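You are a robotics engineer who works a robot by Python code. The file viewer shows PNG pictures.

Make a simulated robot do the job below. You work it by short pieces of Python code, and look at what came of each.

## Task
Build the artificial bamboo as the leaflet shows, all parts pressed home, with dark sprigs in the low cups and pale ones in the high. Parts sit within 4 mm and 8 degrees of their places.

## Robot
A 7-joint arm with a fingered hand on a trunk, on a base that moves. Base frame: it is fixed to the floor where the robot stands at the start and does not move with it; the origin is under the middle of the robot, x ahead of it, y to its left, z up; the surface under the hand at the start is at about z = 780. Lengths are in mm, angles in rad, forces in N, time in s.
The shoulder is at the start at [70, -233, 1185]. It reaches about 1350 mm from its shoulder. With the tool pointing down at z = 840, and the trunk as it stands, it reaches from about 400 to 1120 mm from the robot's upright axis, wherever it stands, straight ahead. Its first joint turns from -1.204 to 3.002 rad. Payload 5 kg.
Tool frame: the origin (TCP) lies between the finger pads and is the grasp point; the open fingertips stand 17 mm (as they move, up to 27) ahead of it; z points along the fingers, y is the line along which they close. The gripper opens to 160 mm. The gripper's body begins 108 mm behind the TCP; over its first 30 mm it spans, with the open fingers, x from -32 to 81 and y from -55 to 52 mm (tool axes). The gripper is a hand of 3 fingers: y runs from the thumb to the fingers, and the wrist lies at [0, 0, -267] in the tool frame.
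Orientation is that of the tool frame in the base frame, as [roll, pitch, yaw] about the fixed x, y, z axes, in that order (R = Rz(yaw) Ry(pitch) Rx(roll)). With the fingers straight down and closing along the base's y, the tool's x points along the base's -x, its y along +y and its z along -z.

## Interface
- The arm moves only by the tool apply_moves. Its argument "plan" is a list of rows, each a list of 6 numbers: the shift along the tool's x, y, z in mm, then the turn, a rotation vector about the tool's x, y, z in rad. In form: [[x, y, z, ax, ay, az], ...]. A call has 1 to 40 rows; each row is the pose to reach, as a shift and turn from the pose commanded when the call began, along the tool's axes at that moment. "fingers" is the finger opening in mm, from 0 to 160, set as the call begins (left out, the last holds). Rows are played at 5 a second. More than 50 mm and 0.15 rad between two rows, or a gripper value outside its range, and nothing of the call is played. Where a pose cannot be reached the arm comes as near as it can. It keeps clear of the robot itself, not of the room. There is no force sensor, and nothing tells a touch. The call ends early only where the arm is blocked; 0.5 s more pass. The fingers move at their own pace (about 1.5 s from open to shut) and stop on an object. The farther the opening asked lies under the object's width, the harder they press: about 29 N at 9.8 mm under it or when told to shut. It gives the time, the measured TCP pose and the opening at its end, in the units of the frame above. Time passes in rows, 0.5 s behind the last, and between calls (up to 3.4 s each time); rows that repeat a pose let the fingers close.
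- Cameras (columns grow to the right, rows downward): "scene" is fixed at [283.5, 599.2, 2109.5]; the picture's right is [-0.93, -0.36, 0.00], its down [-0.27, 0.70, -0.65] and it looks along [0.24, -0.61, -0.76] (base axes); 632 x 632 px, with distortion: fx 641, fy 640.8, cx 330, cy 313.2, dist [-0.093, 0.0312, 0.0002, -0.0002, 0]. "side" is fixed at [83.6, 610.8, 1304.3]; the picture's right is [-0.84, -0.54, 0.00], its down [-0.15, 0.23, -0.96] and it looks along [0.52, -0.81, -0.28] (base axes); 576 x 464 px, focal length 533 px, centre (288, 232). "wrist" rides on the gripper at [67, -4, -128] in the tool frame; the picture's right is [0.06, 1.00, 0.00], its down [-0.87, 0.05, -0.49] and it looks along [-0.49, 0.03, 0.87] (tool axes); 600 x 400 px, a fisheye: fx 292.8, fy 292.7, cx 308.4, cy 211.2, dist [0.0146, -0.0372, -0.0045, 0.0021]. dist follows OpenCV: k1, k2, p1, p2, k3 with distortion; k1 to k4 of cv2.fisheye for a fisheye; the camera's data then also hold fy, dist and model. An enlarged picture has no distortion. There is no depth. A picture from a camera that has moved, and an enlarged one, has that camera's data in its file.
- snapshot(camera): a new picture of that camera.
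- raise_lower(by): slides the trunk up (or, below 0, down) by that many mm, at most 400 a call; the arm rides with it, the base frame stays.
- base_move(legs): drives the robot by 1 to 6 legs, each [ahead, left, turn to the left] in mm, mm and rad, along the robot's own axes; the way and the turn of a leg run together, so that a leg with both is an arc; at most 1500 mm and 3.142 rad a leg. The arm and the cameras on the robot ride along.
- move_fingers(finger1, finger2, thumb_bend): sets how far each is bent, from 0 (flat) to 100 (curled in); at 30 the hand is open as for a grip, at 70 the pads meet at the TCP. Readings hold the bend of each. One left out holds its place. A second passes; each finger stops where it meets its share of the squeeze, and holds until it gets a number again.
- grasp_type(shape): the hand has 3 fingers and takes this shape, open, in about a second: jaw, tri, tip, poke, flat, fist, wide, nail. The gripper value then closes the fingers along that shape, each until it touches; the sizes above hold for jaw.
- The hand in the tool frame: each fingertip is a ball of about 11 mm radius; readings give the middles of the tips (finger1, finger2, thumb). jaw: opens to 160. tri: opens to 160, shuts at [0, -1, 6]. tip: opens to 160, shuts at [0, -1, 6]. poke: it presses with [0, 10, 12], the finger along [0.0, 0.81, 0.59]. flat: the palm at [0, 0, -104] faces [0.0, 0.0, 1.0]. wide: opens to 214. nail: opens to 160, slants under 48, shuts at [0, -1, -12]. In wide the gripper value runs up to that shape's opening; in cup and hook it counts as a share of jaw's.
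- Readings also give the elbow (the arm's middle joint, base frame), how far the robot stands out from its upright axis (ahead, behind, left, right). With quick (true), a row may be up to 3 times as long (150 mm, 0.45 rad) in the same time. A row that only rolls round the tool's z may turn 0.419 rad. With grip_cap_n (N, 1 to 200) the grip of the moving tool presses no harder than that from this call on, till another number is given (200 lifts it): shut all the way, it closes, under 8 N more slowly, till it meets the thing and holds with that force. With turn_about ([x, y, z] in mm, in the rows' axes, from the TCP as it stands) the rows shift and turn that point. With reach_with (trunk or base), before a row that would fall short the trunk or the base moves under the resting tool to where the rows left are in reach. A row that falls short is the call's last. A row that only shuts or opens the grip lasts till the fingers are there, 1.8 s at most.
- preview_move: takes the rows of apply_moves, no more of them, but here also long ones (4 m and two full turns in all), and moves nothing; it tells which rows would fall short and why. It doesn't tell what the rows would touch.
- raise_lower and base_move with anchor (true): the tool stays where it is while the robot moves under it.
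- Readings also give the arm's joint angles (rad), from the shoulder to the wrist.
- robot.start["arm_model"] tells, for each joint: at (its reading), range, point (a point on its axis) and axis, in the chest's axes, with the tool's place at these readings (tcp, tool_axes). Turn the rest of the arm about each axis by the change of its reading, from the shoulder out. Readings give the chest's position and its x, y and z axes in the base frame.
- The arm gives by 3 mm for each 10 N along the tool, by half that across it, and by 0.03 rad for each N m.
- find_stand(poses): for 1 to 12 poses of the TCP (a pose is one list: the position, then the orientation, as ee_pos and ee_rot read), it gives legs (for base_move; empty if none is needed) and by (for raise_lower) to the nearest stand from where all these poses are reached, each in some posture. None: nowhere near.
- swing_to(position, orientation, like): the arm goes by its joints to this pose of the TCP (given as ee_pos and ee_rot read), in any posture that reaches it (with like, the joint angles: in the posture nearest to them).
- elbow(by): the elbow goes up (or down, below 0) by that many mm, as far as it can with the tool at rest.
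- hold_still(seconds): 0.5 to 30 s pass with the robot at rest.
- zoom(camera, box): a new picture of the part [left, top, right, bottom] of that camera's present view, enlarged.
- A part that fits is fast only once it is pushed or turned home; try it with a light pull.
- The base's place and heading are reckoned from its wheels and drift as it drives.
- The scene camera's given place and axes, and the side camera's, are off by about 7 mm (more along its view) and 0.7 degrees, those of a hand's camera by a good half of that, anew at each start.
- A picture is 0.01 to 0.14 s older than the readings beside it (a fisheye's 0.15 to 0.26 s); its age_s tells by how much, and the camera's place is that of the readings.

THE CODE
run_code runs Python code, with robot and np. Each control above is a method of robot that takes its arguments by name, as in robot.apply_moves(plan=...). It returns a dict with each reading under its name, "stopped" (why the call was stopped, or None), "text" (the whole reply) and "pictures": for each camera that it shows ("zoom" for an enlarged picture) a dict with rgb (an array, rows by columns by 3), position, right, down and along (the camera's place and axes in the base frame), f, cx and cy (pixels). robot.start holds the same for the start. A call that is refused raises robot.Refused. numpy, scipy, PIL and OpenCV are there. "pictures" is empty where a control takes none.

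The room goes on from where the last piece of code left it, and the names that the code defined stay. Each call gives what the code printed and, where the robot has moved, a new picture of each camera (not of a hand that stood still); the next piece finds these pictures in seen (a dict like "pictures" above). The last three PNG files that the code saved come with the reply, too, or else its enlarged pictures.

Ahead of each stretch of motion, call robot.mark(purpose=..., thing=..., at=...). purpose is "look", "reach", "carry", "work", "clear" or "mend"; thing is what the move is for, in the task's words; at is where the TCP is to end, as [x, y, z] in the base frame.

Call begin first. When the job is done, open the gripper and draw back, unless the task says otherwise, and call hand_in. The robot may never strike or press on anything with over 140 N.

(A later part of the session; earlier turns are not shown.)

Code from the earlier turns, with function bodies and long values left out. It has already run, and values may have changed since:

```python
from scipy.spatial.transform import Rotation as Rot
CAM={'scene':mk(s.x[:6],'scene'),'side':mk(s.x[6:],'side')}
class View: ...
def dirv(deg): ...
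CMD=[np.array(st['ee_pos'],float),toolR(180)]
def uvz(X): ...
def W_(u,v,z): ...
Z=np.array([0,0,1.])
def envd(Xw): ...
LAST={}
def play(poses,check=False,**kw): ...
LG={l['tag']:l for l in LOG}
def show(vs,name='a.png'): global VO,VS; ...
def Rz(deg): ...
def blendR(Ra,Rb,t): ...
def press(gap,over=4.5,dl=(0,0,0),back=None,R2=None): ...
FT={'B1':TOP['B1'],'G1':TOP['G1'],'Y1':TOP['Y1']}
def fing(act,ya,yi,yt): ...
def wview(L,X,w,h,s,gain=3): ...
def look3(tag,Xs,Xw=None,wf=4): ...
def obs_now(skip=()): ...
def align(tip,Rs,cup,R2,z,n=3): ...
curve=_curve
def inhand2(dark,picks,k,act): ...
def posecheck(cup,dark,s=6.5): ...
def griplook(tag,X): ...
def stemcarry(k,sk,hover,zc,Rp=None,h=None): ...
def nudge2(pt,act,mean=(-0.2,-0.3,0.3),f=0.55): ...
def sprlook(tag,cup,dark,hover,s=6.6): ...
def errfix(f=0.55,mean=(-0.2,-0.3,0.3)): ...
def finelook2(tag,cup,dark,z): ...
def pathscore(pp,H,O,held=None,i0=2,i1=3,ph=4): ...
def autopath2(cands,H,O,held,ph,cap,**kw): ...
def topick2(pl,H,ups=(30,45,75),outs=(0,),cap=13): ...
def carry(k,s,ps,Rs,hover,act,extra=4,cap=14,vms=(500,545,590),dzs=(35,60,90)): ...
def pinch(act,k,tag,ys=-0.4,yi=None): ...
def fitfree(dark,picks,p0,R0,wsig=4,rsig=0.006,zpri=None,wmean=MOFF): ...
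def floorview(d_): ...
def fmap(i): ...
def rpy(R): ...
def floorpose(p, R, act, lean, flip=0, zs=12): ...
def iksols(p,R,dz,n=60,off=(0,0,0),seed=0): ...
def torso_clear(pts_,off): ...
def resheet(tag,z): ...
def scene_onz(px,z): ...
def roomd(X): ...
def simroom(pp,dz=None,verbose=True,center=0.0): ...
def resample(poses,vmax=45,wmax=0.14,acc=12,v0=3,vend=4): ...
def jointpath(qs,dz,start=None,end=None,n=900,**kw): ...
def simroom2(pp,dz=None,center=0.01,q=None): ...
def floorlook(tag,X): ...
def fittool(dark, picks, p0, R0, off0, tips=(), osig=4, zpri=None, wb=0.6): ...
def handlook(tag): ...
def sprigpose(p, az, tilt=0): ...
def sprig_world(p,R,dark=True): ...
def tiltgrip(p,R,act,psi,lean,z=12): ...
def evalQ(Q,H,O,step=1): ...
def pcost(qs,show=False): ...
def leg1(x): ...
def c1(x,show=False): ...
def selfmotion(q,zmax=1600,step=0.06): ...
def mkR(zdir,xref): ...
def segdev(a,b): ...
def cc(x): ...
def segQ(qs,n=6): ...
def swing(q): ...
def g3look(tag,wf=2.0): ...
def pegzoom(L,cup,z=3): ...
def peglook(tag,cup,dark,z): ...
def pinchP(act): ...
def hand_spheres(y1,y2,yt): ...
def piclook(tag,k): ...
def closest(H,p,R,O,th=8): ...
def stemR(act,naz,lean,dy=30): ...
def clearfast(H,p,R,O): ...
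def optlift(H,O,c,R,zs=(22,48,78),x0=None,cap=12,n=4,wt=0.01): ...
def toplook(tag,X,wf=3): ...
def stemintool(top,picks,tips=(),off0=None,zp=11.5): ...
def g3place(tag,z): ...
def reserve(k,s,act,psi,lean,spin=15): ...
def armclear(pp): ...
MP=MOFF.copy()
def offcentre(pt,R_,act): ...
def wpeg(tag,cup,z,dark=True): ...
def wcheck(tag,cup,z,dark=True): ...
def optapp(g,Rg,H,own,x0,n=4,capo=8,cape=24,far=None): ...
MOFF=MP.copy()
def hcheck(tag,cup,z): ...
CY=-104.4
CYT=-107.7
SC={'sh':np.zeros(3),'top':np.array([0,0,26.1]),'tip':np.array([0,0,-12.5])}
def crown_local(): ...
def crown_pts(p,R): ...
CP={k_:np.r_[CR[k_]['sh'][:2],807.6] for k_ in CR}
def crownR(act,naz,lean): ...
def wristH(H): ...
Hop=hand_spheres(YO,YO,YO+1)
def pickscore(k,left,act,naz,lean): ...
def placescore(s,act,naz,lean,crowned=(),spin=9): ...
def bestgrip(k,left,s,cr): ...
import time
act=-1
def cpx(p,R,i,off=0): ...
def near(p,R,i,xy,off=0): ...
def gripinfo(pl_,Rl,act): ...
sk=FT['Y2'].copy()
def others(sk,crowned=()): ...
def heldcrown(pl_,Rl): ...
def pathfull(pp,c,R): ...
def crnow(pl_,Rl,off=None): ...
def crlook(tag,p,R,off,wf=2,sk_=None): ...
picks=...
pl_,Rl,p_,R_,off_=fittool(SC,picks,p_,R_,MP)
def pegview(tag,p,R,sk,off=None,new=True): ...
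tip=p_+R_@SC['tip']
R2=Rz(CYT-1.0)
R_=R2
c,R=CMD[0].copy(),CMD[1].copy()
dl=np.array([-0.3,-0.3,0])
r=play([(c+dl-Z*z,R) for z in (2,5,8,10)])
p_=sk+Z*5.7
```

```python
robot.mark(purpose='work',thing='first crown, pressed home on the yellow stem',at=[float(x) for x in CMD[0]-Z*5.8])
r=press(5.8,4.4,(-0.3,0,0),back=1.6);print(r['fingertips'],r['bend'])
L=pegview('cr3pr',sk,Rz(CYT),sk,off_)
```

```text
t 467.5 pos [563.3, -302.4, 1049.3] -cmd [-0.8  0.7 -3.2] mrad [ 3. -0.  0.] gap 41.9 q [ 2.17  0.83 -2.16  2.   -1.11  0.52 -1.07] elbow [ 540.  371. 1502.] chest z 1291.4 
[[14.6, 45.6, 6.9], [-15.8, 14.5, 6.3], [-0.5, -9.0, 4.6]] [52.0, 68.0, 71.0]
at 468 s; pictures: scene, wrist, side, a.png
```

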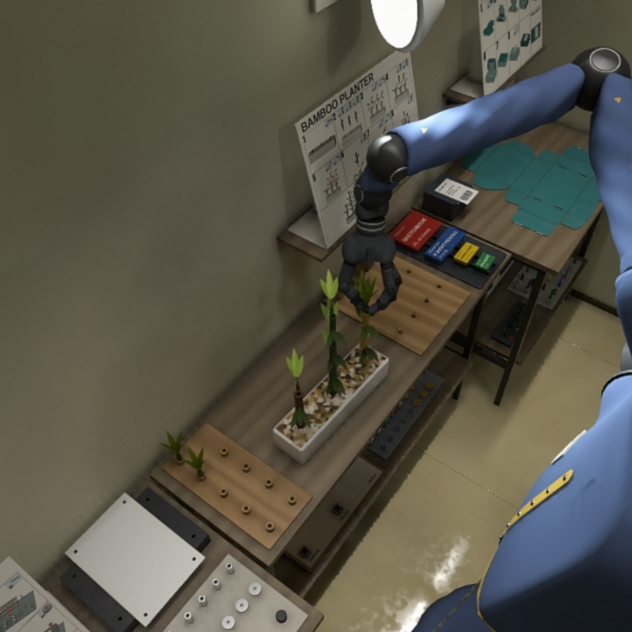

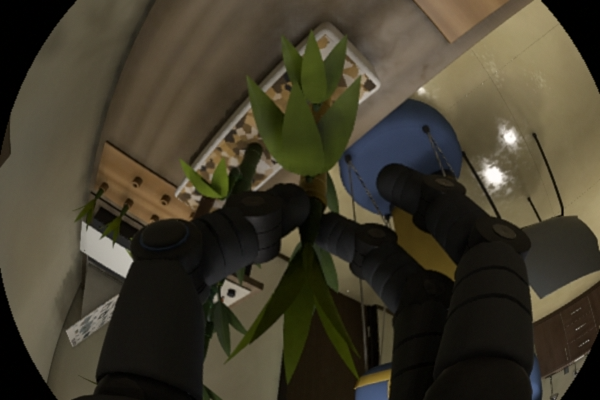

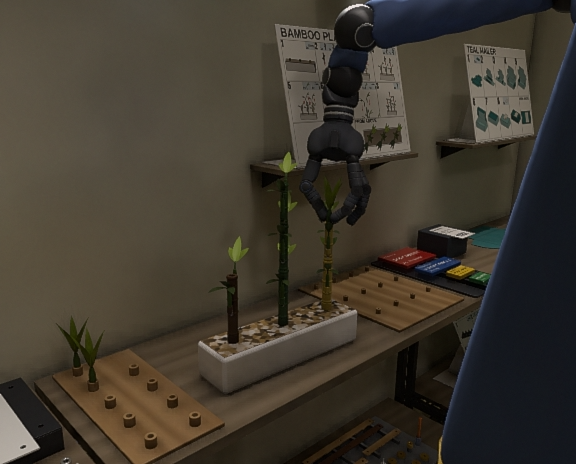

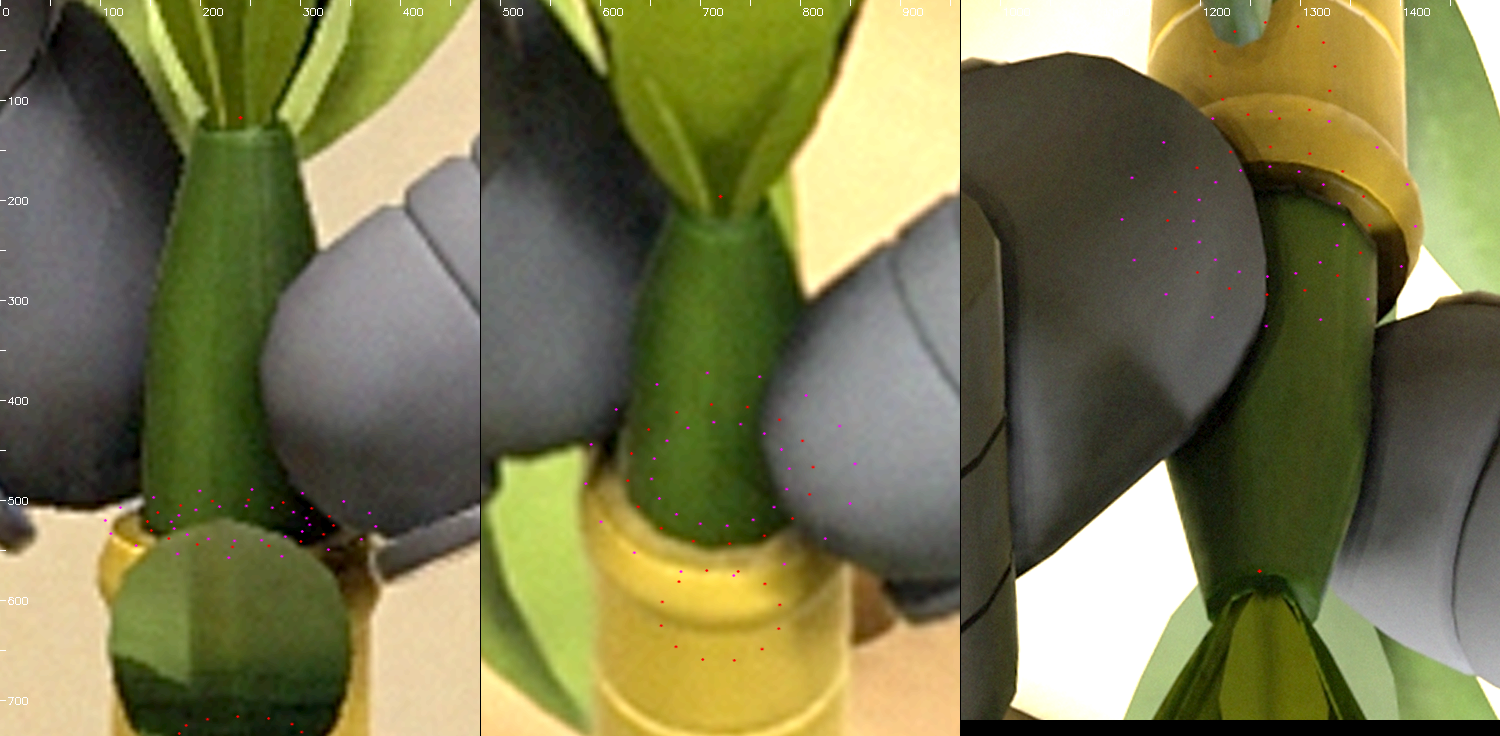

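```python
robot.mark(purpose='clear',thing='first crown on the yellow stem',at=[float(x) for x in CMD[0]])
r=fing(-1,24,None,22)
L=crlook('cr3rel',sk,Rz(CYT),off_,sk_=sk)
ZP=10.5
def pickscore2(k,left,act,naz,lean):
    R=crownR(act,naz,lean);g=CP[k]+Z*ZP-R@pinchP(act);own=crown_pts(CP[k],Rz(CY))
    nb=np.vstack([crown_pts(CP[j],Rz(CY)) for j in left if j!=k]+[[[0,0,0,1]]])
    zs=(0,20,40,55,70,85)
    a=min(clearfast(Hop,g+Z*z,R,nb) for z in zs);b=min(clearfast(Hop,g+Z*z,R,own) for z in zs)
    e=(envd(g+Hop[:,:3]@R.T)-Hop[:,3]).min();tb=(g[2]+Hop[:,:3]@R[2]-Hop[:,3]).min()-789
    return a,b,e,tb
OS={s:others(FT[s],('Y2',)) for s in ('G3','B1')};Hc={1:hand_spheres(13.5,20,10),-1:hand_spheres(20,13.5,10)};Hop2=hand_spheres(42,42,42)
def placescore2(s,act,naz,lean):
    R=crownR(act,naz,lean);g=FT[s]+Z*ZP-R@pinchP(act);O=OS[s]
    a=min(clearfast(Hc[act],g+Z*z,R,O) for z in (-2,15,35));b=min(clearfast(Hop2,g+Z*z,R,O) for z in (0,20,40,60,85));e=(envd(g+Hop[:,:3]@R.T)-Hop[:,3]).min()
    return a,b,e
t0=time.time();NZ=list(range(-30,215,6));LN=(-10,0,10,18)
PS2={(k,lf):{(a,n,l):pickscore2(k,lf,a,n,l) for a in(-1,1) for n in NZ for l in LN} for k,lf in [(1,(1,2)),(2,(1,2)),(1,(1,)),(2,(2,))]}
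LS2={s:{(a,n,l):placescore2(s,a,n,l) for a in(-1,1) for n in NZ for l in LN} for s in OS};print(time.time()-t0)
for key,A in PS2.items():
  for s,B in LS2.items():
    out=[]
    for (a,n,l),u in A.items():
      for kk in (-2,-1,0,1,2):
        n2=n+(12 if a<0 else -18)+72*kk
        if (a,n2,l) in B:
            w=B[a,n2,l];out.append((round(min(u[0],u[1]+5,u[2]-8,u[3]+5,w[0],w[1],w[2]-8),1),a,n,n2,l,np.round(u).astype(int).tolist(),np.round(w).astype(int).tolist()))
    out.sort(key=lambda o:-o[0]);print(key,s);[print('    ',o) for o in out[:6]]
```

```text
tips [[14.6, 45.6, 6.9], [-14.4, 25.3, 5.8], [0.2, -23.0, 4.1]] [52.0, 63.0, 64.0] 55.5 None
{'sh': [273, 649], 'top': [273, 485], 'tip': [273, 734], 'c': [406, 69], 'b': [191, 63], 'a': [84, 96], 'd': [240, 125], 'e': [443, 107]}
{'sh': [819, 577], 'top': [819, 465], 'tip': [819, 633], 'c': [929, 78], 'b': [705, 80], 'a': [635, 236], 'd': [822, 333], 'e': [1004, 233]}
{'sh': [1380, 280], 'top': [1378, 375], 'tip': [1381, 237], 'c': [1539, 663], 'b': [1243, 647], 'a': [1180, 720], 'd': [1356, 759], 'e': [1548, 737]}
8.13516354560852
(1, (1, 2)) G3
     (np.float64(11.0), -1, 60, 0, 0, [12, 10, 26, 17], [11, 30, 162])
     (np.float64(10.6), -1, 60, 0, 18, [11, 9, 45, 6], [11, 28, 161])
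     (np.float64(9.5), -1, 54, -6, 0, [16, 10, 27, 17], [9, 33, 157])
     (np.float64(9.3), -1, 54, -6, 10, [11, 10, 49, 12], [9, 32, 157])
     (np.float64(9.1), -1, 54, -6, 18, [12, 9, 50, 6], [9, 32, 156])
     (np.float64(8.1), -1, 66, 6, 18, [8, 10, 40, 6], [9, 23, 166])
(1, (1, 2)) B1
     (np.float64(7.7), -1, 48, -12, 18, [15, 9, 45, 6], [8, 9, 170])
     (np.float64(6.3), -1, 42, -18, 10, [20, 11, 40, 12], [6, 9, 166])
     (np.float64(6.1), -1, 42, -18, 18, [15, 10, 41, 6], [6, 13, 165])
     (np.float64(5.5), 1, 126, 180, 10, [11, 9, 19, 14], [8, 5, 156])
     (np.float64(5.0), -1, 36, -24, 0, [30, 13, 29, 17], [5, 6, 164])
     (np.float64(4.8), -1, 36, -24, 10, [20, 12, 34, 12], [5, 15, 162])
(2, (1, 2)) G3
     (np.float64(14.1), -1, 72, 12, -10, [28, 10, 41, 14], [14, 25, 162])
     (np.float64(13.0), -1, 78, 18, -10, [24, 10, 39, 14], [13, 21, 156])
     (np.float64(12.7), -1, 66, 6, -10, [30, 10, 43, 14], [13, 29, 167])
     (np.float64(12.5), -1, 66, 6, 0, [38, 11, 90, 17], [12, 26, 167])
     (np.float64(11.7), -1, 84, 24, -10, [18, 9, 38, 14], [12, 17, 150])
     (np.float64(11.2), -1, 60, 0, -10, [31, 9, 46, 14], [11, 33, 162])
(2, (1, 2)) B1
     (np.float64(7.7), -1, 48, -12, 18, [39, 9, 111, 6], [8, 9, 170])
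     (np.float64(7.5), 1, 138, 192, 10, [18, 9, 70, 14], [10, 8, 153])
     (np.float64(6.3), -1, 42, -18, 10, [35, 11, 106, 12], [6, 9, 166])
     (np.float64(6.1), -1, 42, -18, 18, [35, 10, 106, 6], [6, 13, 165])
     (np.float64(5.6), 1, 132, 186, 10, [22, 9, 77, 14], [11, 6, 154])
     (np.float64(5.5), 1, 126, 180, 10, [26, 9, 84, 14], [8, 5, 156])
(1, (1,)) G3
     (np.float64(12.5), -1, 66, 6, 0, [1165, 11, 24, 17], [12, 26, 167])
     (np.float64(11.0), -1, 60, 0, 0, [1168, 10, 26, 17], [11, 30, 162])
     (np.float64(10.8), -1, 60, 0, 10, [1163, 10, 43, 12], [11, 28, 162])
     (np.float64(10.8), -1, 72, 12, 0, [1161, 13, 20, 17], [11, 21, 165])
     (np.float64(10.6), -1, 60, 0, 18, [1160, 9, 45, 6], [11, 28, 161])
     (np.float64(10.3), -1, 66, 6, 10, [1160, 11, 38, 12], [10, 24, 167])
(1, (1,)) B1
     (np.float64(7.7), -1, 48, -12, 18, [1168, 9, 45, 6], [8, 9, 170])
     (np.float64(6.3), -1, 42, -18, 10, [1164, 11, 40, 12], [6, 9, 166])
     (np.float64(6.1), -1, 42, -18, 18, [1166, 10, 41, 6], [6, 13, 165])
     (np.float64(5.5), 1, 126, 180, 10, [1179, 9, 19, 14], [8, 5, 156])
     (np.float64(5.0), -1, 36, -24, 0, [1159, 13, 29, 17], [5, 6, 164])
     (np.float64(4.8), -1, 36, -24, 10, [1161, 12, 34, 12], [5, 15, 162])
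(2, (2,)) G3
     (np.float64(14.1), -1, 0, 12, -10, [1102, 10, 56, 14], [14, 25, 162])
     (np.float64(14.1), -1, 72, 12, -10, [1125, 10, 41, 14], [14, 25, 162])
     (np.float64(14.1), -1, 144, 12, -10, [1108, 10, 36, 14], [14, 25, 162])
     (np.float64(13.0), -1, 6, 18, -10, [1103, 10, 60, 14], [13, 21, 156])
     (np.float64(13.0), -1, 78, 18, -10, [1122, 10, 39, 14], [13, 21, 156])
     (np.float64(13.0), -1, 150, 18, -10, [1108, 10, 37, 14], [13, 21, 156])
(2, (2,)) B1
     (np.float64(7.7), -1, -24, -12, 18, [1107, 9, 43, 6], [8, 9, 170])
     (np.float64(7.7), -1, 48, -12, 18, [1125, 9, 111, 6], [8, 9, 170])
     (np.float64(7.7), -1, 120, -12, 18, [1090, 9, 58, 6], [8, 9, 170])
     (np.float64(7.5), 1, 66, 192, 10, [1108, 9, 59, 14], [10, 8, 153])
     (np.float64(7.5), 1, 138, 192, 10, [1129, 9, 70, 14], [10, 8, 153])
     (np.float64(7.5), 1, 210, 192, 10, [1107, 9, 37, 14], [10, 8, 153])
at 468 s; pictures: scene, wrist, side, a.png
```

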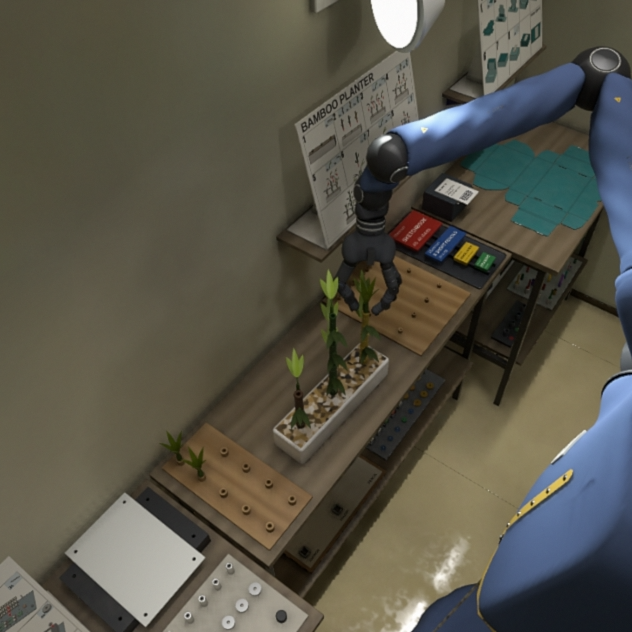

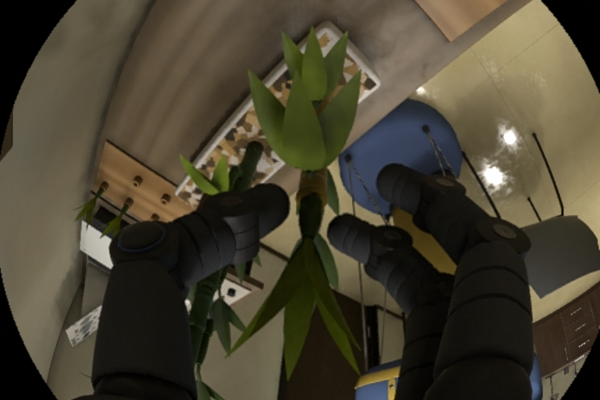

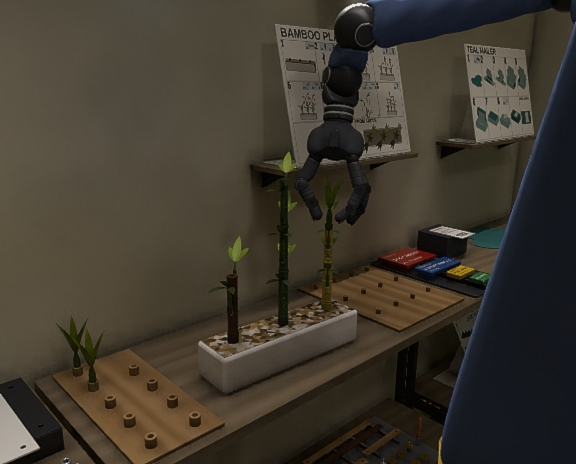

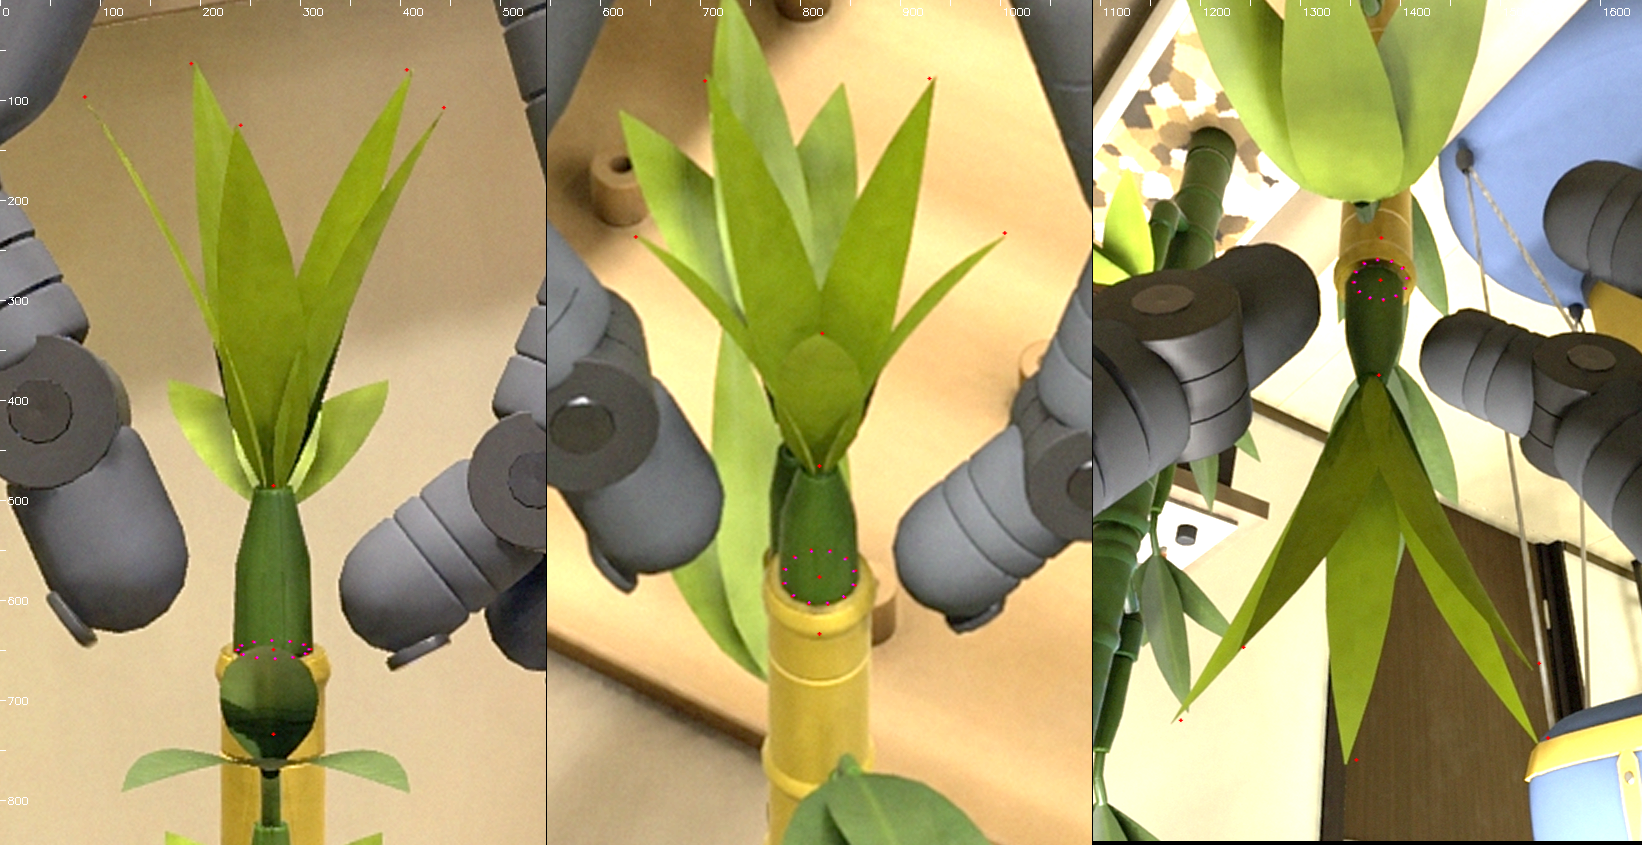

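```python
CROWNED=['Y2']
for s in ('G3','B1'):
  for a in (-1,1):
    print(s,a)
    for n in list(range(-30,50,6))+list(range(156,215,6)):
        print('  ',n,[np.round(LS2[s][a,n,l][:2]).astype(int).tolist() for l in LN])
for key in PS2:
  for a in (-1,1):
    print(key,a,[(n,l,np.round(u).astype(int).tolist()) for (a_,n,l),u in PS2[key].items() if a_==a and n>=108 and l in(0,10) and min(u[0],u[2]-8)>9][:40])
```

```text
G3 -1
   -30 [[4, 22], [4, 23], [3, 23], [3, 22]]
   -24 [[5, 26], [5, 26], [5, 25], [5, 24]]
   -18 [[7, 29], [6, 28], [6, 28], [6, 27]]
   -12 [[8, 31], [8, 31], [8, 30], [8, 29]]
   -6 [[10, 34], [9, 33], [9, 32], [9, 32]]
   0 [[11, 33], [11, 30], [11, 28], [11, 28]]
   6 [[13, 29], [12, 26], [10, 24], [9, 23]]
   12 [[14, 25], [11, 21], [8, 19], [7, 19]]
   18 [[13, 21], [9, 17], [6, 14], [4, 14]]
   24 [[12, 17], [7, 12], [4, 10], [2, 10]]
   30 [[11, 14], [6, 9], [3, 5], [0, 5]]
   36 [[11, 11], [6, 5], [3, 1], [-1, 0]]
   42 [[11, 8], [6, 2], [2, -3], [-3, -4]]
   48 [[11, 6], [7, -1], [1, -4], [-5, -7]]
   156 [[4, 24], [4, 25], [4, 25], [4, 24]]
   162 [[5, 26], [5, 27], [5, 28], [5, 28]]
   168 [[6, 28], [6, 29], [6, 30], [6, 28]]
   174 [[7, 31], [7, 32], [7, 28], [7, 23]]
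   180 [[8, 27], [7, 28], [6, 25], [5, 20]]
   186 [[6, 23], [5, 24], [3, 23], [3, 18]]
   192 [[3, 18], [3, 19], [1, 18], [0, 19]]
   198 [[0, 14], [0, 15], [-2, 13], [-2, 14]]
   204 [[-3, 9], [-2, 10], [-4, 8], [-5, 9]]
   210 [[-6, 4], [-5, 6], [-6, 4], [-7, 5]]
G3 1
   -30 [[-8, -9], [-4, -11], [-2, -8], [1, -7]]
   -24 [[-5, -9], [-5, -7], [-1, -6], [3, -4]]
   -18 [[-8, -9], [-9, -9], [-3, -8], [1, -6]]
   -12 [[-8, -10], [-10, -9], [-5, -8], [1, -8]]
   -6 [[-9, -10], [-10, -9], [-5, -7], [-1, -8]]
   0 [[-10, -9], [-11, -8], [-5, -7], [-1, -8]]
   6 [[-9, -9], [-11, -7], [-5, -6], [-4, -6]]
   12 [[-9, -6], [-9, -3], [-8, -5], [-6, -5]]
   18 [[-7, -2], [-6, 1], [-9, -1], [-6, -1]]
   24 [[-6, 3], [-5, 6], [-6, 4], [-4, 4]]
   30 [[-4, 8], [-2, 10], [-3, 8], [-2, 9]]
   36 [[-2, 13], [0, 14], [0, 13], [1, 13]]
   42 [[1, 18], [3, 19], [3, 18], [4, 18]]
   48 [[3, 23], [5, 24], [6, 23], [7, 23]]
   156 [[6, -4], [6, -5], [3, -9], [1, -9]]
   162 [[3, -3], [8, -1], [5, -6], [2, -10]]
   168 [[1, -5], [8, -1], [7, -1], [4, -5]]
   174 [[1, -5], [8, -1], [9, 4], [6, 1]]
   180 [[1, -5], [8, -1], [11, 5], [9, 7]]
   186 [[1, -4], [7, -1], [11, 5], [12, 11]]
   192 [[2, -3], [6, 2], [11, 7], [14, 13]]
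   198 [[3, 0], [6, 5], [11, 10], [15, 15]]
   204 [[3, 5], [6, 8], [11, 14], [15, 18]]
   210 [[4, 9], [7, 12], [12, 17], [15, 22]]
B1 -1
   -30 [[-13, -14], [4, 9], [3, 20], [3, 22]]
   -24 [[-14, -14], [5, 6], [5, 15], [5, 18]]
   -18 [[-14, -14], [3, 3], [6, 9], [6, 13]]
   -12 [[-13, -13], [0, -3], [8, 4], [8, 9]]
   -6 [[-12, -12], [-3, -9], [5, -3], [9, 5]]
   0 [[-10, -10], [-4, -10], [2, -8], [7, -1]]
   6 [[-8, -13], [-4, -12], [0, -10], [4, -7]]
   12 [[-6, -13], [-3, -12], [0, -13], [1, -11]]
   18 [[-3, -12], [-3, -11], [0, -13], [0, -12]]
   24 [[0, -10], [-2, -13], [0, -14], [1, -12]]
   30 [[4, -4], [-1, -8], [-2, -13], [1, -13]]
   36 [[7, 3], [0, -4], [-5, -9], [0, -11]]
   42 [[0, 1], [1, 1], [-7, -7], [-3, -7]]
   48 [[-6, -6], [3, -1], [-8, -8], [-8, -8]]
   156 [[-4, -9], [-7, -11], [-12, -10], [-19, -18]]
   162 [[-3, -8], [-6, -11], [-12, -12], [-14, -13]]
   168 [[-3, -8], [-5, -12], [-11, -14], [-10, -12]]
   174 [[-1, -8], [-2, -12], [-8, -13], [-9, -14]]
   180 [[2, -10], [0, -14], [-6, -12], [-7, -12]]
   186 [[2, -10], [0, -14], [-4, -12], [-5, -13]]
   192 [[2, -11], [0, -13], [-2, -10], [-3, -12]]
   198 [[0, -11], [0, -14], [-2, -10], [-2, -10]]
   204 [[-3, -11], [-2, -10], [-4, -6], [-5, -4]]
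   210 [[-6, -8], [-5, -5], [-6, 0], [-7, 3]]
B1 1
   -30 [[-8, -9], [-4, -10], [-2, -8], [1, -7]]
   -24 [[-7, -9], [-5, -7], [-1, -5], [3, -4]]
   -18 [[-8, -10], [-9, -9], [-3, -8], [1, -6]]
   -12 [[-8, -10], [-10, -9], [-5, -8], [1, -8]]
   -6 [[-9, -10], [-10, -9], [-5, -7], [-1, -8]]
   0 [[-10, -9], [-11, -8], [-5, -7], [-1, -8]]
   6 [[-9, -9], [-11, -7], [-5, -6], [-4, -6]]
   12 [[-9, -6], [-9, -3], [-9, -5], [-6, -5]]
   18 [[-7, -3], [-6, -2], [-9, -1], [-6, -1]]
   24 [[-6, -6], [-5, -3], [-6, 4], [-4, 4]]
   30 [[-4, -8], [-3, -3], [-3, 1], [-1, 7]]
   36 [[-2, -11], [-3, -7], [-3, -3], [1, 2]]
   42 [[0, -13], [-4, -11], [-6, -7], [-2, -2]]
   48 [[1, -13], [-4, -10], [-10, -10], [-7, -6]]
   156 [[6, -3], [-6, -7], [-13, -13], [-14, -16]]
   162 [[3, -3], [-4, -4], [-10, -8], [-16, -13]]
   168 [[1, -5], [0, -1], [-5, -3], [-14, -14]]
   174 [[1, -5], [4, -1], [3, 3], [-6, -6]]
   180 [[1, -5], [8, -1], [8, 5], [-2, -2]]
   186 [[1, -4], [7, -1], [11, 6], [4, 4]]
   192 [[2, -3], [6, 2], [10, 8], [5, 0]]
   198 [[3, 0], [6, 5], [6, 3], [3, -3]]
   204 [[3, 5], [7, 8], [3, -1], [3, -8]]
   210 [[4, 5], [4, 1], [2, -7], [3, -8]]
(1, (1, 2)) -1 []
(1, (1, 2)) 1 [(108, 10, [23, 10, 30, 14]), (114, 10, [20, 10, 29, 14]), (120, 10, [16, 10, 25, 14]), (126, 10, [11, 9, 19, 14])]
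(2, (1, 2)) -1 [(198, 0, [15, 10, 35, 17]), (204, 0, [20, 10, 32, 17]), (210, 0, [24, 11, 31, 17])]
(2, (1, 2)) 1 [(108, 0, [24, 11, 66, 17]), (108, 10, [26, 10, 95, 14]), (114, 0, [29, 12, 65, 17]), (114, 10, [32, 10, 95, 14]), (120, 0, [30, 11, 64, 17]), (120, 10, [30, 10, 90, 14]), (126, 0, [27, 10, 64, 17]), (126, 10, [26, 9, 84, 14]), (132, 0, [23, 9, 63, 17]), (132, 10, [22, 9, 77, 14]), (138, 0, [18, 10, 63, 17]), (138, 10, [18, 9, 70, 14]), (144, 0, [12, 11, 60, 17]), (144, 10, [14, 10, 64, 14]), (150, 10, [10, 10, 58, 14])]
(1, (1,)) -1 []
(1, (1,)) 1 [(108, 10, [1173, 10, 30, 14]), (114, 10, [1177, 10, 29, 14]), (120, 10, [1180, 10, 25, 14]), (126, 10, [1179, 9, 19, 14])]
(2, (2,)) -1 [(108, 0, [1104, 13, 51, 17]), (108, 10, [1099, 12, 60, 12]), (114, 0, [1103, 11, 47, 17]), (114, 10, [1098, 11, 56, 12]), (120, 0, [1102, 10, 44, 17]), (120, 10, [1097, 10, 52, 12]), (126, 0, [1101, 10, 42, 17]), (126, 10, [1096, 10, 49, 12]), (132, 0, [1101, 10, 40, 17]), (132, 10, [1095, 10, 46, 12]), (138, 0, [1102, 11, 39, 17]), (138, 10, [1095, 11, 44, 12]), (144, 0, [1102, 13, 39, 17]), (144, 10, [1096, 12, 43, 12]), (150, 0, [1103, 11, 40, 17]), (150, 10, [1097, 11, 43, 12]), (156, 0, [1105, 10, 41, 17]), (156, 10, [1099, 10, 43, 12]), (162, 0, [1105, 9, 44, 17]), (162, 10, [1101, 9, 44, 12]), (168, 0, [1105, 10, 47, 17]), (168, 10, [1102, 10, 46, 12]), (174, 0, [1105, 11, 50, 17]), (174, 10, [1103, 11, 48, 12]), (180, 0, [1106, 13, 46, 17]), (180, 10, [1104, 12, 41, 12]), (186, 0, [1107, 11, 42, 17]), (186, 10, [1105, 11, 34, 12]), (192, 0, [1109, 10, 38, 17]), (192, 10, [1106, 10, 28, 12]), (198, 0, [1110, 10, 35, 17]), (198, 10, [1108, 10, 23, 12]), (204, 0, [1112, 10, 32, 17]), (204, 10, [1110, 10, 19, 12]), (210, 0, [1115, 11, 31, 17])]
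(2, (2,)) 1 [(108, 0, [1130, 11, 66, 17]), (108, 10, [1128, 10, 95, 14]), (114, 0, [1134, 12, 65, 17]), (114, 10, [1132, 10, 95, 14]), (120, 0, [1137, 11, 64, 17]), (120, 10, [1135, 10, 90, 14]), (126, 0, [1134, 10, 64, 17]), (126, 10, [1136, 9, 84, 14]), (132, 0, [1131, 9, 63, 17]), (132, 10, [1133, 9, 77, 14]), (138, 0, [1127, 10, 63, 17]), (138, 10, [1129, 9, 70, 14]), (144, 0, [1124, 11, 60, 17]), (144, 10, [1126, 10, 64, 14]), (150, 0, [1121, 12, 55, 17]), (150, 10, [1123, 10, 58, 14]), (156, 0, [1118, 11, 51, 17]), (156, 10, [1120, 10, 52, 14]), (162, 0, [1116, 10, 47, 17]), (162, 10, [1118, 9, 47, 14]), (168, 0, [1113, 10, 44, 17]), (168, 10, [1115, 9, 43, 14]), (174, 0, [1111, 10, 41, 17]), (174, 10, [1113, 9, 40, 14]), (180, 0, [1109, 11, 40, 17]), (180, 10, [1111, 10, 37, 14]), (186, 0, [1108, 12, 39, 17]), (186, 10, [1110, 10, 36, 14]), (192, 0, [1106, 11, 39, 17]), (192, 10, [1109, 10, 35, 14]), (198, 0, [1106, 10, 40, 17]), (198, 10, [1108, 9, 35, 14]), (204, 0, [1105, 9, 42, 17]), (204, 10, [1107, 9, 35, 14]), (210, 0, [1105, 10, 44, 17]), (210, 10, [1107, 9, 37, 14])]
at 468 s; pictures: none, as the robot has not moved
```

```python
c,R=CMD[0].copy(),CMD[1].copy();cup=sk
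Oall=np.vstack([obs_now(),crown_pts(FT['Y2'],Rz(CYT))]);On=Oall[np.linalg.norm(Oall[:,:3]-c-Z*60,axis=1)<230]
MOFF_=MOFF.copy();print(off_+np.array(LAST['r']['ee_pos'])-c)
for y in (40,43,46):
    H=hand_spheres(y,y,y);print(y,[round(clearfast(H,c+MOFF+Z*z,R,On),1) for z in (0,10,20,30,45,60,75,90,105)])
H=hand_spheres(45,45,45);lf,_=optlift(H,On,c,R,zs=(30,62,98),cap=12)
print(closest(H,c+MOFF,R,On,12))
```

```text
[ 1.72  3.2  -1.07]
40 [np.float64(6.8), np.float64(9.0), np.float64(11.7), np.float64(12.1), np.float64(11.1), np.float64(5.9), np.float64(2.1), np.float64(9.0), np.float64(13.3)]
43 [np.float64(5.3), np.float64(7.9), np.float64(9.4), np.float64(11.1), np.float64(11.6), np.float64(8.6), np.float64(4.9), np.float64(9.0), np.float64(10.7)]
46 [np.float64(4.1), np.float64(6.9), np.float64(7.4), np.float64(8.7), np.float64(11.9), np.float64(8.3), np.float64(4.0), np.float64(6.8), np.float64(8.3)]
2.4 [[-1.4, -7.4, 3.2, -2.7, -5.5], [-2.3, -10.8, 4.4, -3.8, -7.5], [-3.0, -12.6, 5.0, -4.4, -8.4]] [ 9.5 13.2 15.8 19.9 20.3 18.6 16.3 14.4 12.8 11.6 14.1 19.1]
[(22, 9.1, [57.0, 26.0, 37.0], 0.3), (23, 4.5, [57.0, 26.0, 37.0], 0.3)]
at 468 s; pictures: none, as the robot has not moved
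```

```python
o_=sk-R@pl_-c;o_[2]=0;print(o_)
MOFF=o_.copy();H=hand_spheres(44,44,44)
print(closest(H,c+MOFF,R,On,12))
lf,_=optlift(H,On,c,R,zs=(14,50,98),cap=12)
act=1;Rg=crownR(1,135,10);ZP=11.5;g=CP[2]+Z*ZP-Rg@pinchP(act);gc=g-np.array([1.8,1.2,1.0])
print(np.round(pickscore2(2,(1,2),1,135,10),1),np.round(placescore2('B1',1,189,10),1),np.round(placescore2('B1',1,186,12),1))
Oc=np.vstack([Oall]+[crown_pts(CP[j],Rz(CY)) for j in (1,2)]);res=[]
for zt in (1215,1230):
  for v2 in (640,680):
    for u1,z1 in ((-120,1170),(-160,1130),(-110,1140)):
      for v1 in (700,740):
        way=lf+[(W_(60,v2,zt),blendR(lf[-1][1],Rg,.2)),(W_(u1,v1,z1),blendR(lf[-1][1],Rg,.8)),(gc+Z*135,Rg),(gc+Z*9,Rg)]
        pp=curve(way,rad=[7,18,30,60,90,40],wmax=0.145,v0=5);F=pathfull(pp,c,R)
        a=[clearfast(H,p+MOFF,R_,Oc) for p,R_ in F];e=min((envd(p+H[:,:3]@R_.T)-H[:,3]).min() for p,R_ in F)
        m=min(x for x,(p,_) in zip(a,F) if np.linalg.norm(p-c)>120 and np.linalg.norm(p-gc)>130)
        res.append((round(m,1),round(e,1),len(pp),zt,v2,u1,z1,v1,pp,np.round(a).astype(int).tolist()))
res.sort(key=lambda b:-min(b[0],25)-min(b[1],25)*0.5+b[2]*0.7)
for b in res[:4]: print(b[:8])
print(res[0][9]);pp=res[0][8];mm,a,em,Q=armclear(pp);print(mm,a,em,Q[::4].round(2),Q[-1].round(2))
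MOFF=MOFF_.copy()
```

```text
[1.14 1.42 0.  ]
[(22, 8.2, [57.0, 26.0, 37.0], 0.3), (23, 3.1, [57.0, 26.0, 37.0], 0.3), (24, 10.4, [57.0, 26.0, 37.0], 0.3)]
5.5 [[-2.1, -11.5, 5.0, -3.1, -9.0], [-3.3, -16.4, 6.9, -4.6, -12.5], [-3.9, -19.0, 7.8, -5.3, -14.1]] [ 8.9 15.3 20.2 23.5 20.6 17.8 15.2 15.1 12.8 11.8 12.4 18.6]
[20.2  8.5 73.4 15.4] [ 11.9   7.3 153.6] [ 11.6   8.  153.5]
(np.float64(13.7), np.float64(42.4), 32, 1230, 640, -160, 1130, 740)
(np.float64(14.4), np.float64(42.4), 33, 1230, 680, -160, 1130, 700)
(np.float64(14.2), np.float64(42.4), 33, 1230, 680, -160, 1130, 740)
(np.float64(13.6), np.float64(42.4), 33, 1230, 640, -110, 1140, 740)
[6, 8, 13, 18, 20, 22, 22, 21, 18, 15, 13, 11, 10, 16, 21, 21, 14, 16, 23, 32, 38, 44, 48, 51, 55, 58, 58, 59, 57, 56, 58, 64, 73, 85, 96, 109, 120, 130, 130, 130, 130, 130, 130, 130, 131, 134, 137, 143, 126, 107, 90, 72, 54, 36, 21, 9, 8, 14, 19, 22, 22, 19, 17, 15]
0.35334945655661865 65.8351449347129 8.586673616028895e-13 [[ 2.16  0.85 -2.16  1.99 -1.1   0.52 -1.07]
 [ 2.2   0.98 -2.11  2.03 -1.07  0.52 -0.92]
 [ 2.27  0.9  -2.01  2.02 -1.09  0.58 -0.61]
 [ 2.25  0.77 -1.94  1.98 -1.08  0.56 -0.28]
 [ 2.12  0.5  -1.89  1.84 -1.08  0.43  0.33]
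 [ 2.04  0.34 -1.88  1.71 -1.11  0.39  0.64]
 [ 1.89  0.15 -1.9   1.56 -1.09  0.29  0.86]
 [ 1.73  0.04 -1.97  1.44 -1.02  0.19  0.93]] [ 1.68  0.03 -1.99  1.42 -0.99  0.16  0.91]
at 468 s; pictures: none, as the robot has not moved
```

```python
MOFF=o_.copy()
def mk(x,zs): return [(c+np.array([a[0],a[1],z]),Rot.from_rotvec(np.radians(a[2:5])).as_matrix()@R) for a,z in zip(x,zs)]
lf=mk([[-1.5,-8,3,-2,-5],[-2.6,-13,5,-3.8,-9],[-3.3,-15,6,-4.6,-11]],(14,50,104))
way=lf+[(W_(60,650,1232),blendR(lf[-1][1],Rg,.2)),(W_(-160,730,1130),blendR(lf[-1][1],Rg,.8)),(gc+Z*135,Rg),(gc+Z*9,Rg)]
pp=curve(way,rad=[7,18,25,60,90,40],wmax=0.145,v0=9);F=pathfull(pp,c,R);print(len(pp),[np.round(p-c,1).tolist() for p,_ in pp[:8]])
for lag in (-0.2,0,0.2):
    out=[]
    for i,(p,R_) in enumerate([(c,R)]+F[:20]):
        t=max(0,i*0.1-lag);H_=hand_spheres(44,min(44,25+53*t),min(44,23+53*t));out.append(round(float(clearfast(H_,p+MOFF,R_,On))))
    print(lag,out)
print([round(float(clearfast(H,p+MOFF,R_,Oc))) for p,R_ in F]);MOFF=MOFF_.copy()
```

```text
31 [[-0.7, -3.6, 6.3], [-1.4, -7.2, 13.8], [-1.9, -10.0, 28.6], [-2.6, -13.0, 56.0], [-2.8, -13.8, 87.2], [2.2, -5.1, 110.3], [14.1, 16.3, 129.1], [27.1, 39.6, 147.7]]
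-0.2 [9, 9, 10, 15, 17, 19, 20, 17, 15, 11, 12, 15, 22, 21, 14, 14, 22, 30, 39, 45, 51]
0 [9, 15, 15, 17, 17, 19, 20, 17, 15, 11, 12, 15, 22, 21, 14, 14, 22, 30, 39, 45, 51]
0.2 [9, 10, 10, 15, 17, 18, 20, 17, 15, 11, 12, 15, 22, 21, 14, 14, 22, 30, 39, 45, 51]
[7, 10, 15, 17, 19, 20, 17, 15, 11, 12, 15, 22, 21, 14, 14, 22, 30, 39, 45, 51, 54, 54, 54, 55, 57, 60, 60, 59, 60, 67, 75, 86, 96, 108, 118, 128, 128, 127, 127, 127, 126, 126, 127, 130, 134, 140, 125, 106, 90, 71, 53, 35, 21, 9, 8, 14, 19, 22, 22, 19, 17, 15]
at 468 s; pictures: none, as the robot has not moved
```

```python
robot.mark(purpose='reach',thing='second crown',at=[float(x) for x in gc])
r=play(pp,check=True,fingers=66);print(r['fingertips'],r['bend'])
L=crlook('cr2a',CP[2],Rz(CY),np.array([0.7,0.6,0.6]))
```

```text
t 475.0 pos [801.3, 98.8, 830.3] -cmd [-0.5 -0.6 -0.2] mrad [-2.  1.  3.] gap 66.6 q [ 1.68  0.04 -1.98  1.44 -1.    0.14  0.92] elbow [ 136.  589. 1340.] chest z 1293.4 
[[15.2, 44.2, 6.0], [-14.8, 44.0, 5.8], [0.3, -45.3, 5.4]] [53.0, 54.0, 53.0]
{'sh': [273, 626], 'top': [273, 479], 'tip': [273, 701], 'c': [451, 90], 'b': [264, 39], 'a': [89, 97], 'd': [165, 188], 'e': [396, 183]}
{'sh': [819, 536], 'top': [819, 454], 'tip': [819, 577], 'c': [987, 170], 'b': [781, 90], 'a': [627, 232], 'd': [737, 404], 'e': [962, 365]}
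{'sh': [1336, 318], 'top': [1355, 385], 'tip': [1328, 290], 'c': [1220, 614], 'b': [1277, 764], 'a': [1501, 749], 'd': [1652, 609], 'e': [1504, 487]}
at 475 s; pictures: scene, wrist, side, a.png
```

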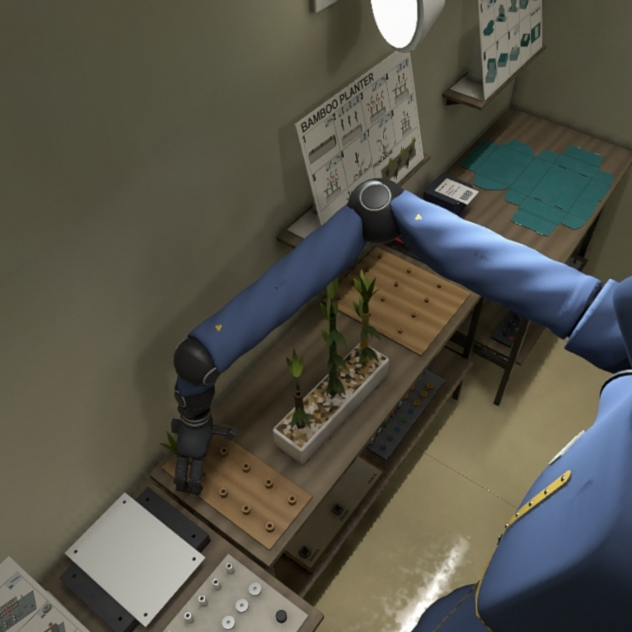

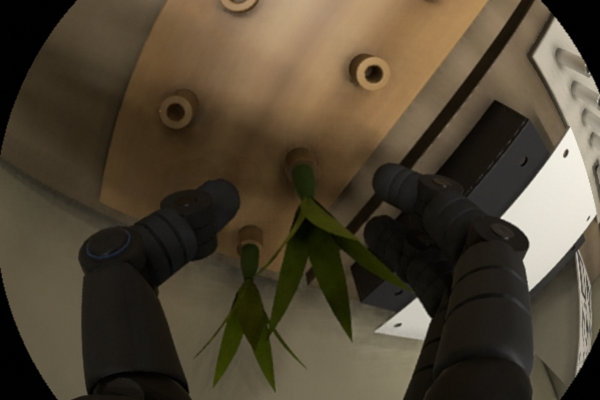

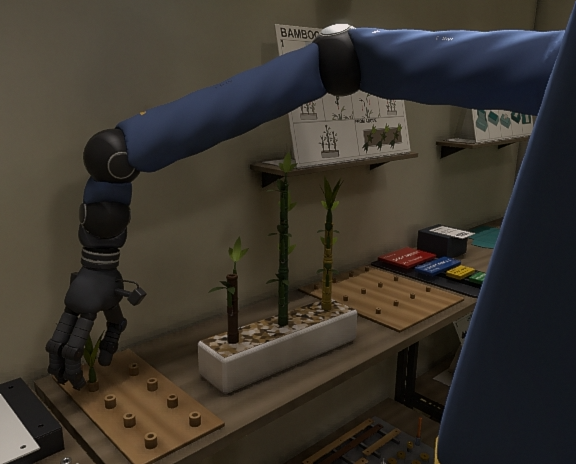

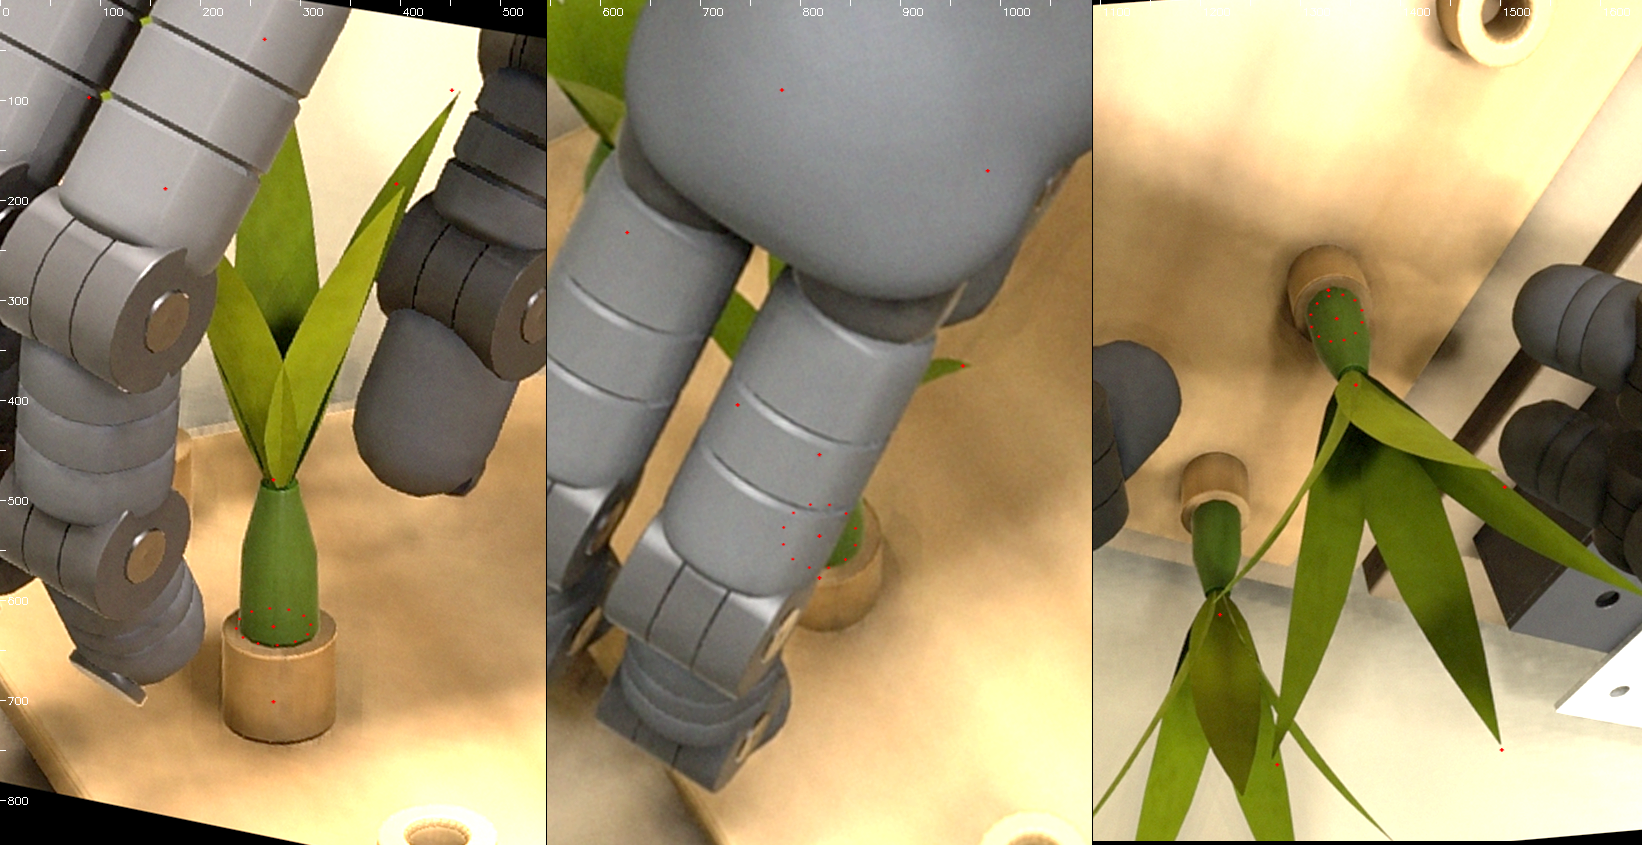

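```python
picks=dict(top=[(280,485),(1353,376)],sh=[(279,627),(1336,311)],c=[(459,91),(1224,594)],e=[(404,186),(968,366),(1497,471)],b=[(1274,760)],a=[(1501,745)])
pl_,Rl,p_,R_,off_=fittool(SC,picks,CP[2],Rz(CY),np.array([1.5,1.0,1.0]),zpri=([0,0,0],807.6,0.4))
pt=pl_+Rl@[0,0,11.5];print('pt',pt.round(1),'shift',(pt-pinchP(1)).round(1),'world',(CMD[1]@(pt-pinchP(1))).round(1),np.degrees(np.arctan2(R_[1,0],R_[0,0])))
picks2=[(p_+Rz(CY)@SC[n],xy) for n,l in picks.items() for xy in l if xy[0]>1092]
pt2,x=stemintool(p_+Z*11.5,picks2,off0=off_,zp=0)
for y in (19,22):
    Hh=hand_spheres(y,y,y+1);print(y,round(clearfast(Hh,np.zeros(3),np.eye(3),crown_pts(pl_,Rl)),1),round(clearfast(Hh,pt-pinchP(1),np.eye(3),crown_pts(pl_,Rl)),1))
```

```text
res [-0.6 -1.6  0.8  0.5 -0.3  0.1 -0.5  0.1  0.2  0.4 -3.6  2.3 -0.1  0.1  0.8  0.1  2.7  0.1 -0.2 -1.6  0.1 -0.9 -0.5] hand offset [1.8 0.6 0.4] 
   world [797.8  98.7 807.4] axis [-0. -0.  1.] sd [0.7 0.7 0.7] 
   in tool [ 8.1 -2.3 22.4] axis [-0.12  0.13 -0.98]
pt [ 6.7 -0.8 11.1] shift [ 0.9 -0.5  8.4] world [-0.   0.6 -8.4] -104.5660312458152
res [ 0.9  0.8 -0.5  0.5 -3.3  2.2  2.6  0.   0.2 -1.9  0.2 -1.3] offset [1.7 0.5 0.6] [-2.2  5.2  2.2] in tool [ 6.5 -0.8 11.3]
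19 5.6 3.9
22 6.7 4.9
at 475 s; pictures: none, as the robot has not moved
```

```python
d=np.array([0.8,-0.5,8.4]);Oo=crown_pts(pl_-d,Rl);cup=np.zeros(3)
for ys in [(21,21,22),(13.5,21,10),(13.5,30,10)]:
    print(ys,closest(hand_spheres(*ys),np.zeros(3),np.eye(3),Oo[5:],9))
Oo2=crown_pts(pl_-d,Rl@Rz(14));print(closest(hand_spheres(13.5,21,10),np.zeros(3),np.eye(3),Oo2[5:],9))
```

```text
(21, 21, 22) [(7, 4.5, [1.0, 38.0, -68.0], 0.4), (17, 8.2, [1.0, 38.0, -68.0], 0.4)]
(13.5, 21, 10) [(6, 8.8, [3.0, 33.0, -61.0], 0.4), (7, 2.0, [1.0, 38.0, -68.0], 0.4), (17, 8.2, [1.0, 38.0, -68.0], 0.4), (21, 8.7, [3.0, -2.0, -17.0], 0.4), (23, 7.7, [2.0, -5.0, -25.0], 0.4)]
(13.5, 30, 10) [(6, 8.8, [3.0, 33.0, -61.0], 0.4), (7, 2.0, [1.0, 38.0, -68.0], 0.4), (21, 8.7, [3.0, -2.0, -17.0], 0.4), (23, 7.7, [2.0, -5.0, -25.0], 0.4)]
[(6, 8.6, [5.0, 32.0, -62.0], 0.4), (7, -1.3, [7.0, 36.0, -69.0], 0.4), (8, 6.3, [7.0, 36.0, -69.0], 0.4), (21, 8.6, [2.0, -2.0, -17.0], 0.4), (23, 7.8, [-0.0, -5.0, -25.0], 0.4)]
at 475 s; pictures: none, as the robot has not moved
```

```python
out=[]
Hp=hand_spheres(14,21,10)
for naz in range(129,157,3):
  for lean in (2,5,8,10):
    for tilt in (0,2):
      Rg_=crownR(1,naz,lean);Rg_=Rot.from_rotvec(np.radians(tilt)*dirv(naz+90)*-1).as_matrix()@Rg_
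      g_=CP[2]+Z*13-Rg_@pinchP(1)
      own=[clearfast(Hp,g_,Rg_,crown_pts(CP[2],Rz(CY+s))[5:][crown_pts(CP[2],Rz(CY+s))[5:,2]>850]) for s in (0,8,15)]
      Rp_=Rz(CYT+72-2-CY-13)@Rg_;g2=FT['B1']+Z*13-Rp_@pinchP(1)
      a=min(clearfast(Hp,g2+Z*z,Rp_,OS['B1']) for z in (-2,15,35));b=min(clearfast(Hop2,g2+Z*z,Rp_,OS['B1']) for z in (0,20,40,60,85))
      out.append((round(min(min(own)+2,a,b+2),1),naz,lean,tilt,np.round(own,1).tolist(),round(a,1),round(b,1),(Rg_.T@Z).round(2).tolist()))
out.sort(key=lambda o:-o[0])
for o in out[:14]: print(o)
```

```text
(np.float64(3.8), 153, 2, 0, [6.2, 3.4, 1.8], np.float64(4.8), np.float64(4.2), [-0.01, 0.06, -1.0])
(np.float64(3.5), 129, 2, 0, [1.5, 2.9, 5.1], np.float64(9.6), np.float64(2.2), [-0.01, 0.06, -1.0])
(np.float64(3.5), 135, 2, 0, [1.5, 1.7, 3.2], np.float64(9.1), np.float64(3.3), [-0.01, 0.06, -1.0])
(np.float64(3.5), 144, 2, 0, [3.1, 1.6, 1.5], np.float64(9.1), np.float64(8.0), [-0.01, 0.06, -1.0])
(np.float64(3.5), 150, 2, 0, [5.1, 2.6, 1.5], np.float64(6.9), np.float64(7.2), [-0.01, 0.06, -1.0])
(np.float64(3.4), 132, 2, 0, [1.4, 2.2, 4.1], np.float64(9.3), np.float64(2.5), [-0.01, 0.06, -1.0])
(np.float64(3.4), 138, 2, 0, [1.8, 1.4, 2.4], np.float64(9.1), np.float64(4.6), [-0.01, 0.06, -1.0])
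(np.float64(3.4), 141, 2, 0, [2.4, 1.4, 1.9], np.float64(9.1), np.float64(6.2), [-0.01, 0.06, -1.0])
(np.float64(3.4), 147, 2, 0, [4.0, 2.0, 1.4], np.float64(9.1), np.float64(9.9), [-0.01, 0.06, -1.0])
(np.float64(3.4), 150, 8, 0, [5.0, 4.0, 1.5], np.float64(3.4), np.float64(1.7), [-0.09, 0.11, -0.99])
(np.float64(3.3), 147, 10, 0, [3.7, 4.0, 1.3], np.float64(4.0), np.float64(2.3), [-0.12, 0.13, -0.98])
(np.float64(3.2), 153, 5, 0, [7.3, 3.9, 1.7], np.float64(3.2), np.float64(1.4), [-0.05, 0.09, -1.0])
(np.float64(3.0), 150, 5, 0, [6.0, 2.9, 1.0], np.float64(5.0), np.float64(4.2), [-0.05, 0.09, -1.0])
(np.float64(2.9), 156, 2, 0, [7.4, 4.3, 2.4], np.float64(2.9), np.float64(1.0), [-0.01, 0.06, -1.0])
at 475 s; pictures: none, as the robot has not moved
```

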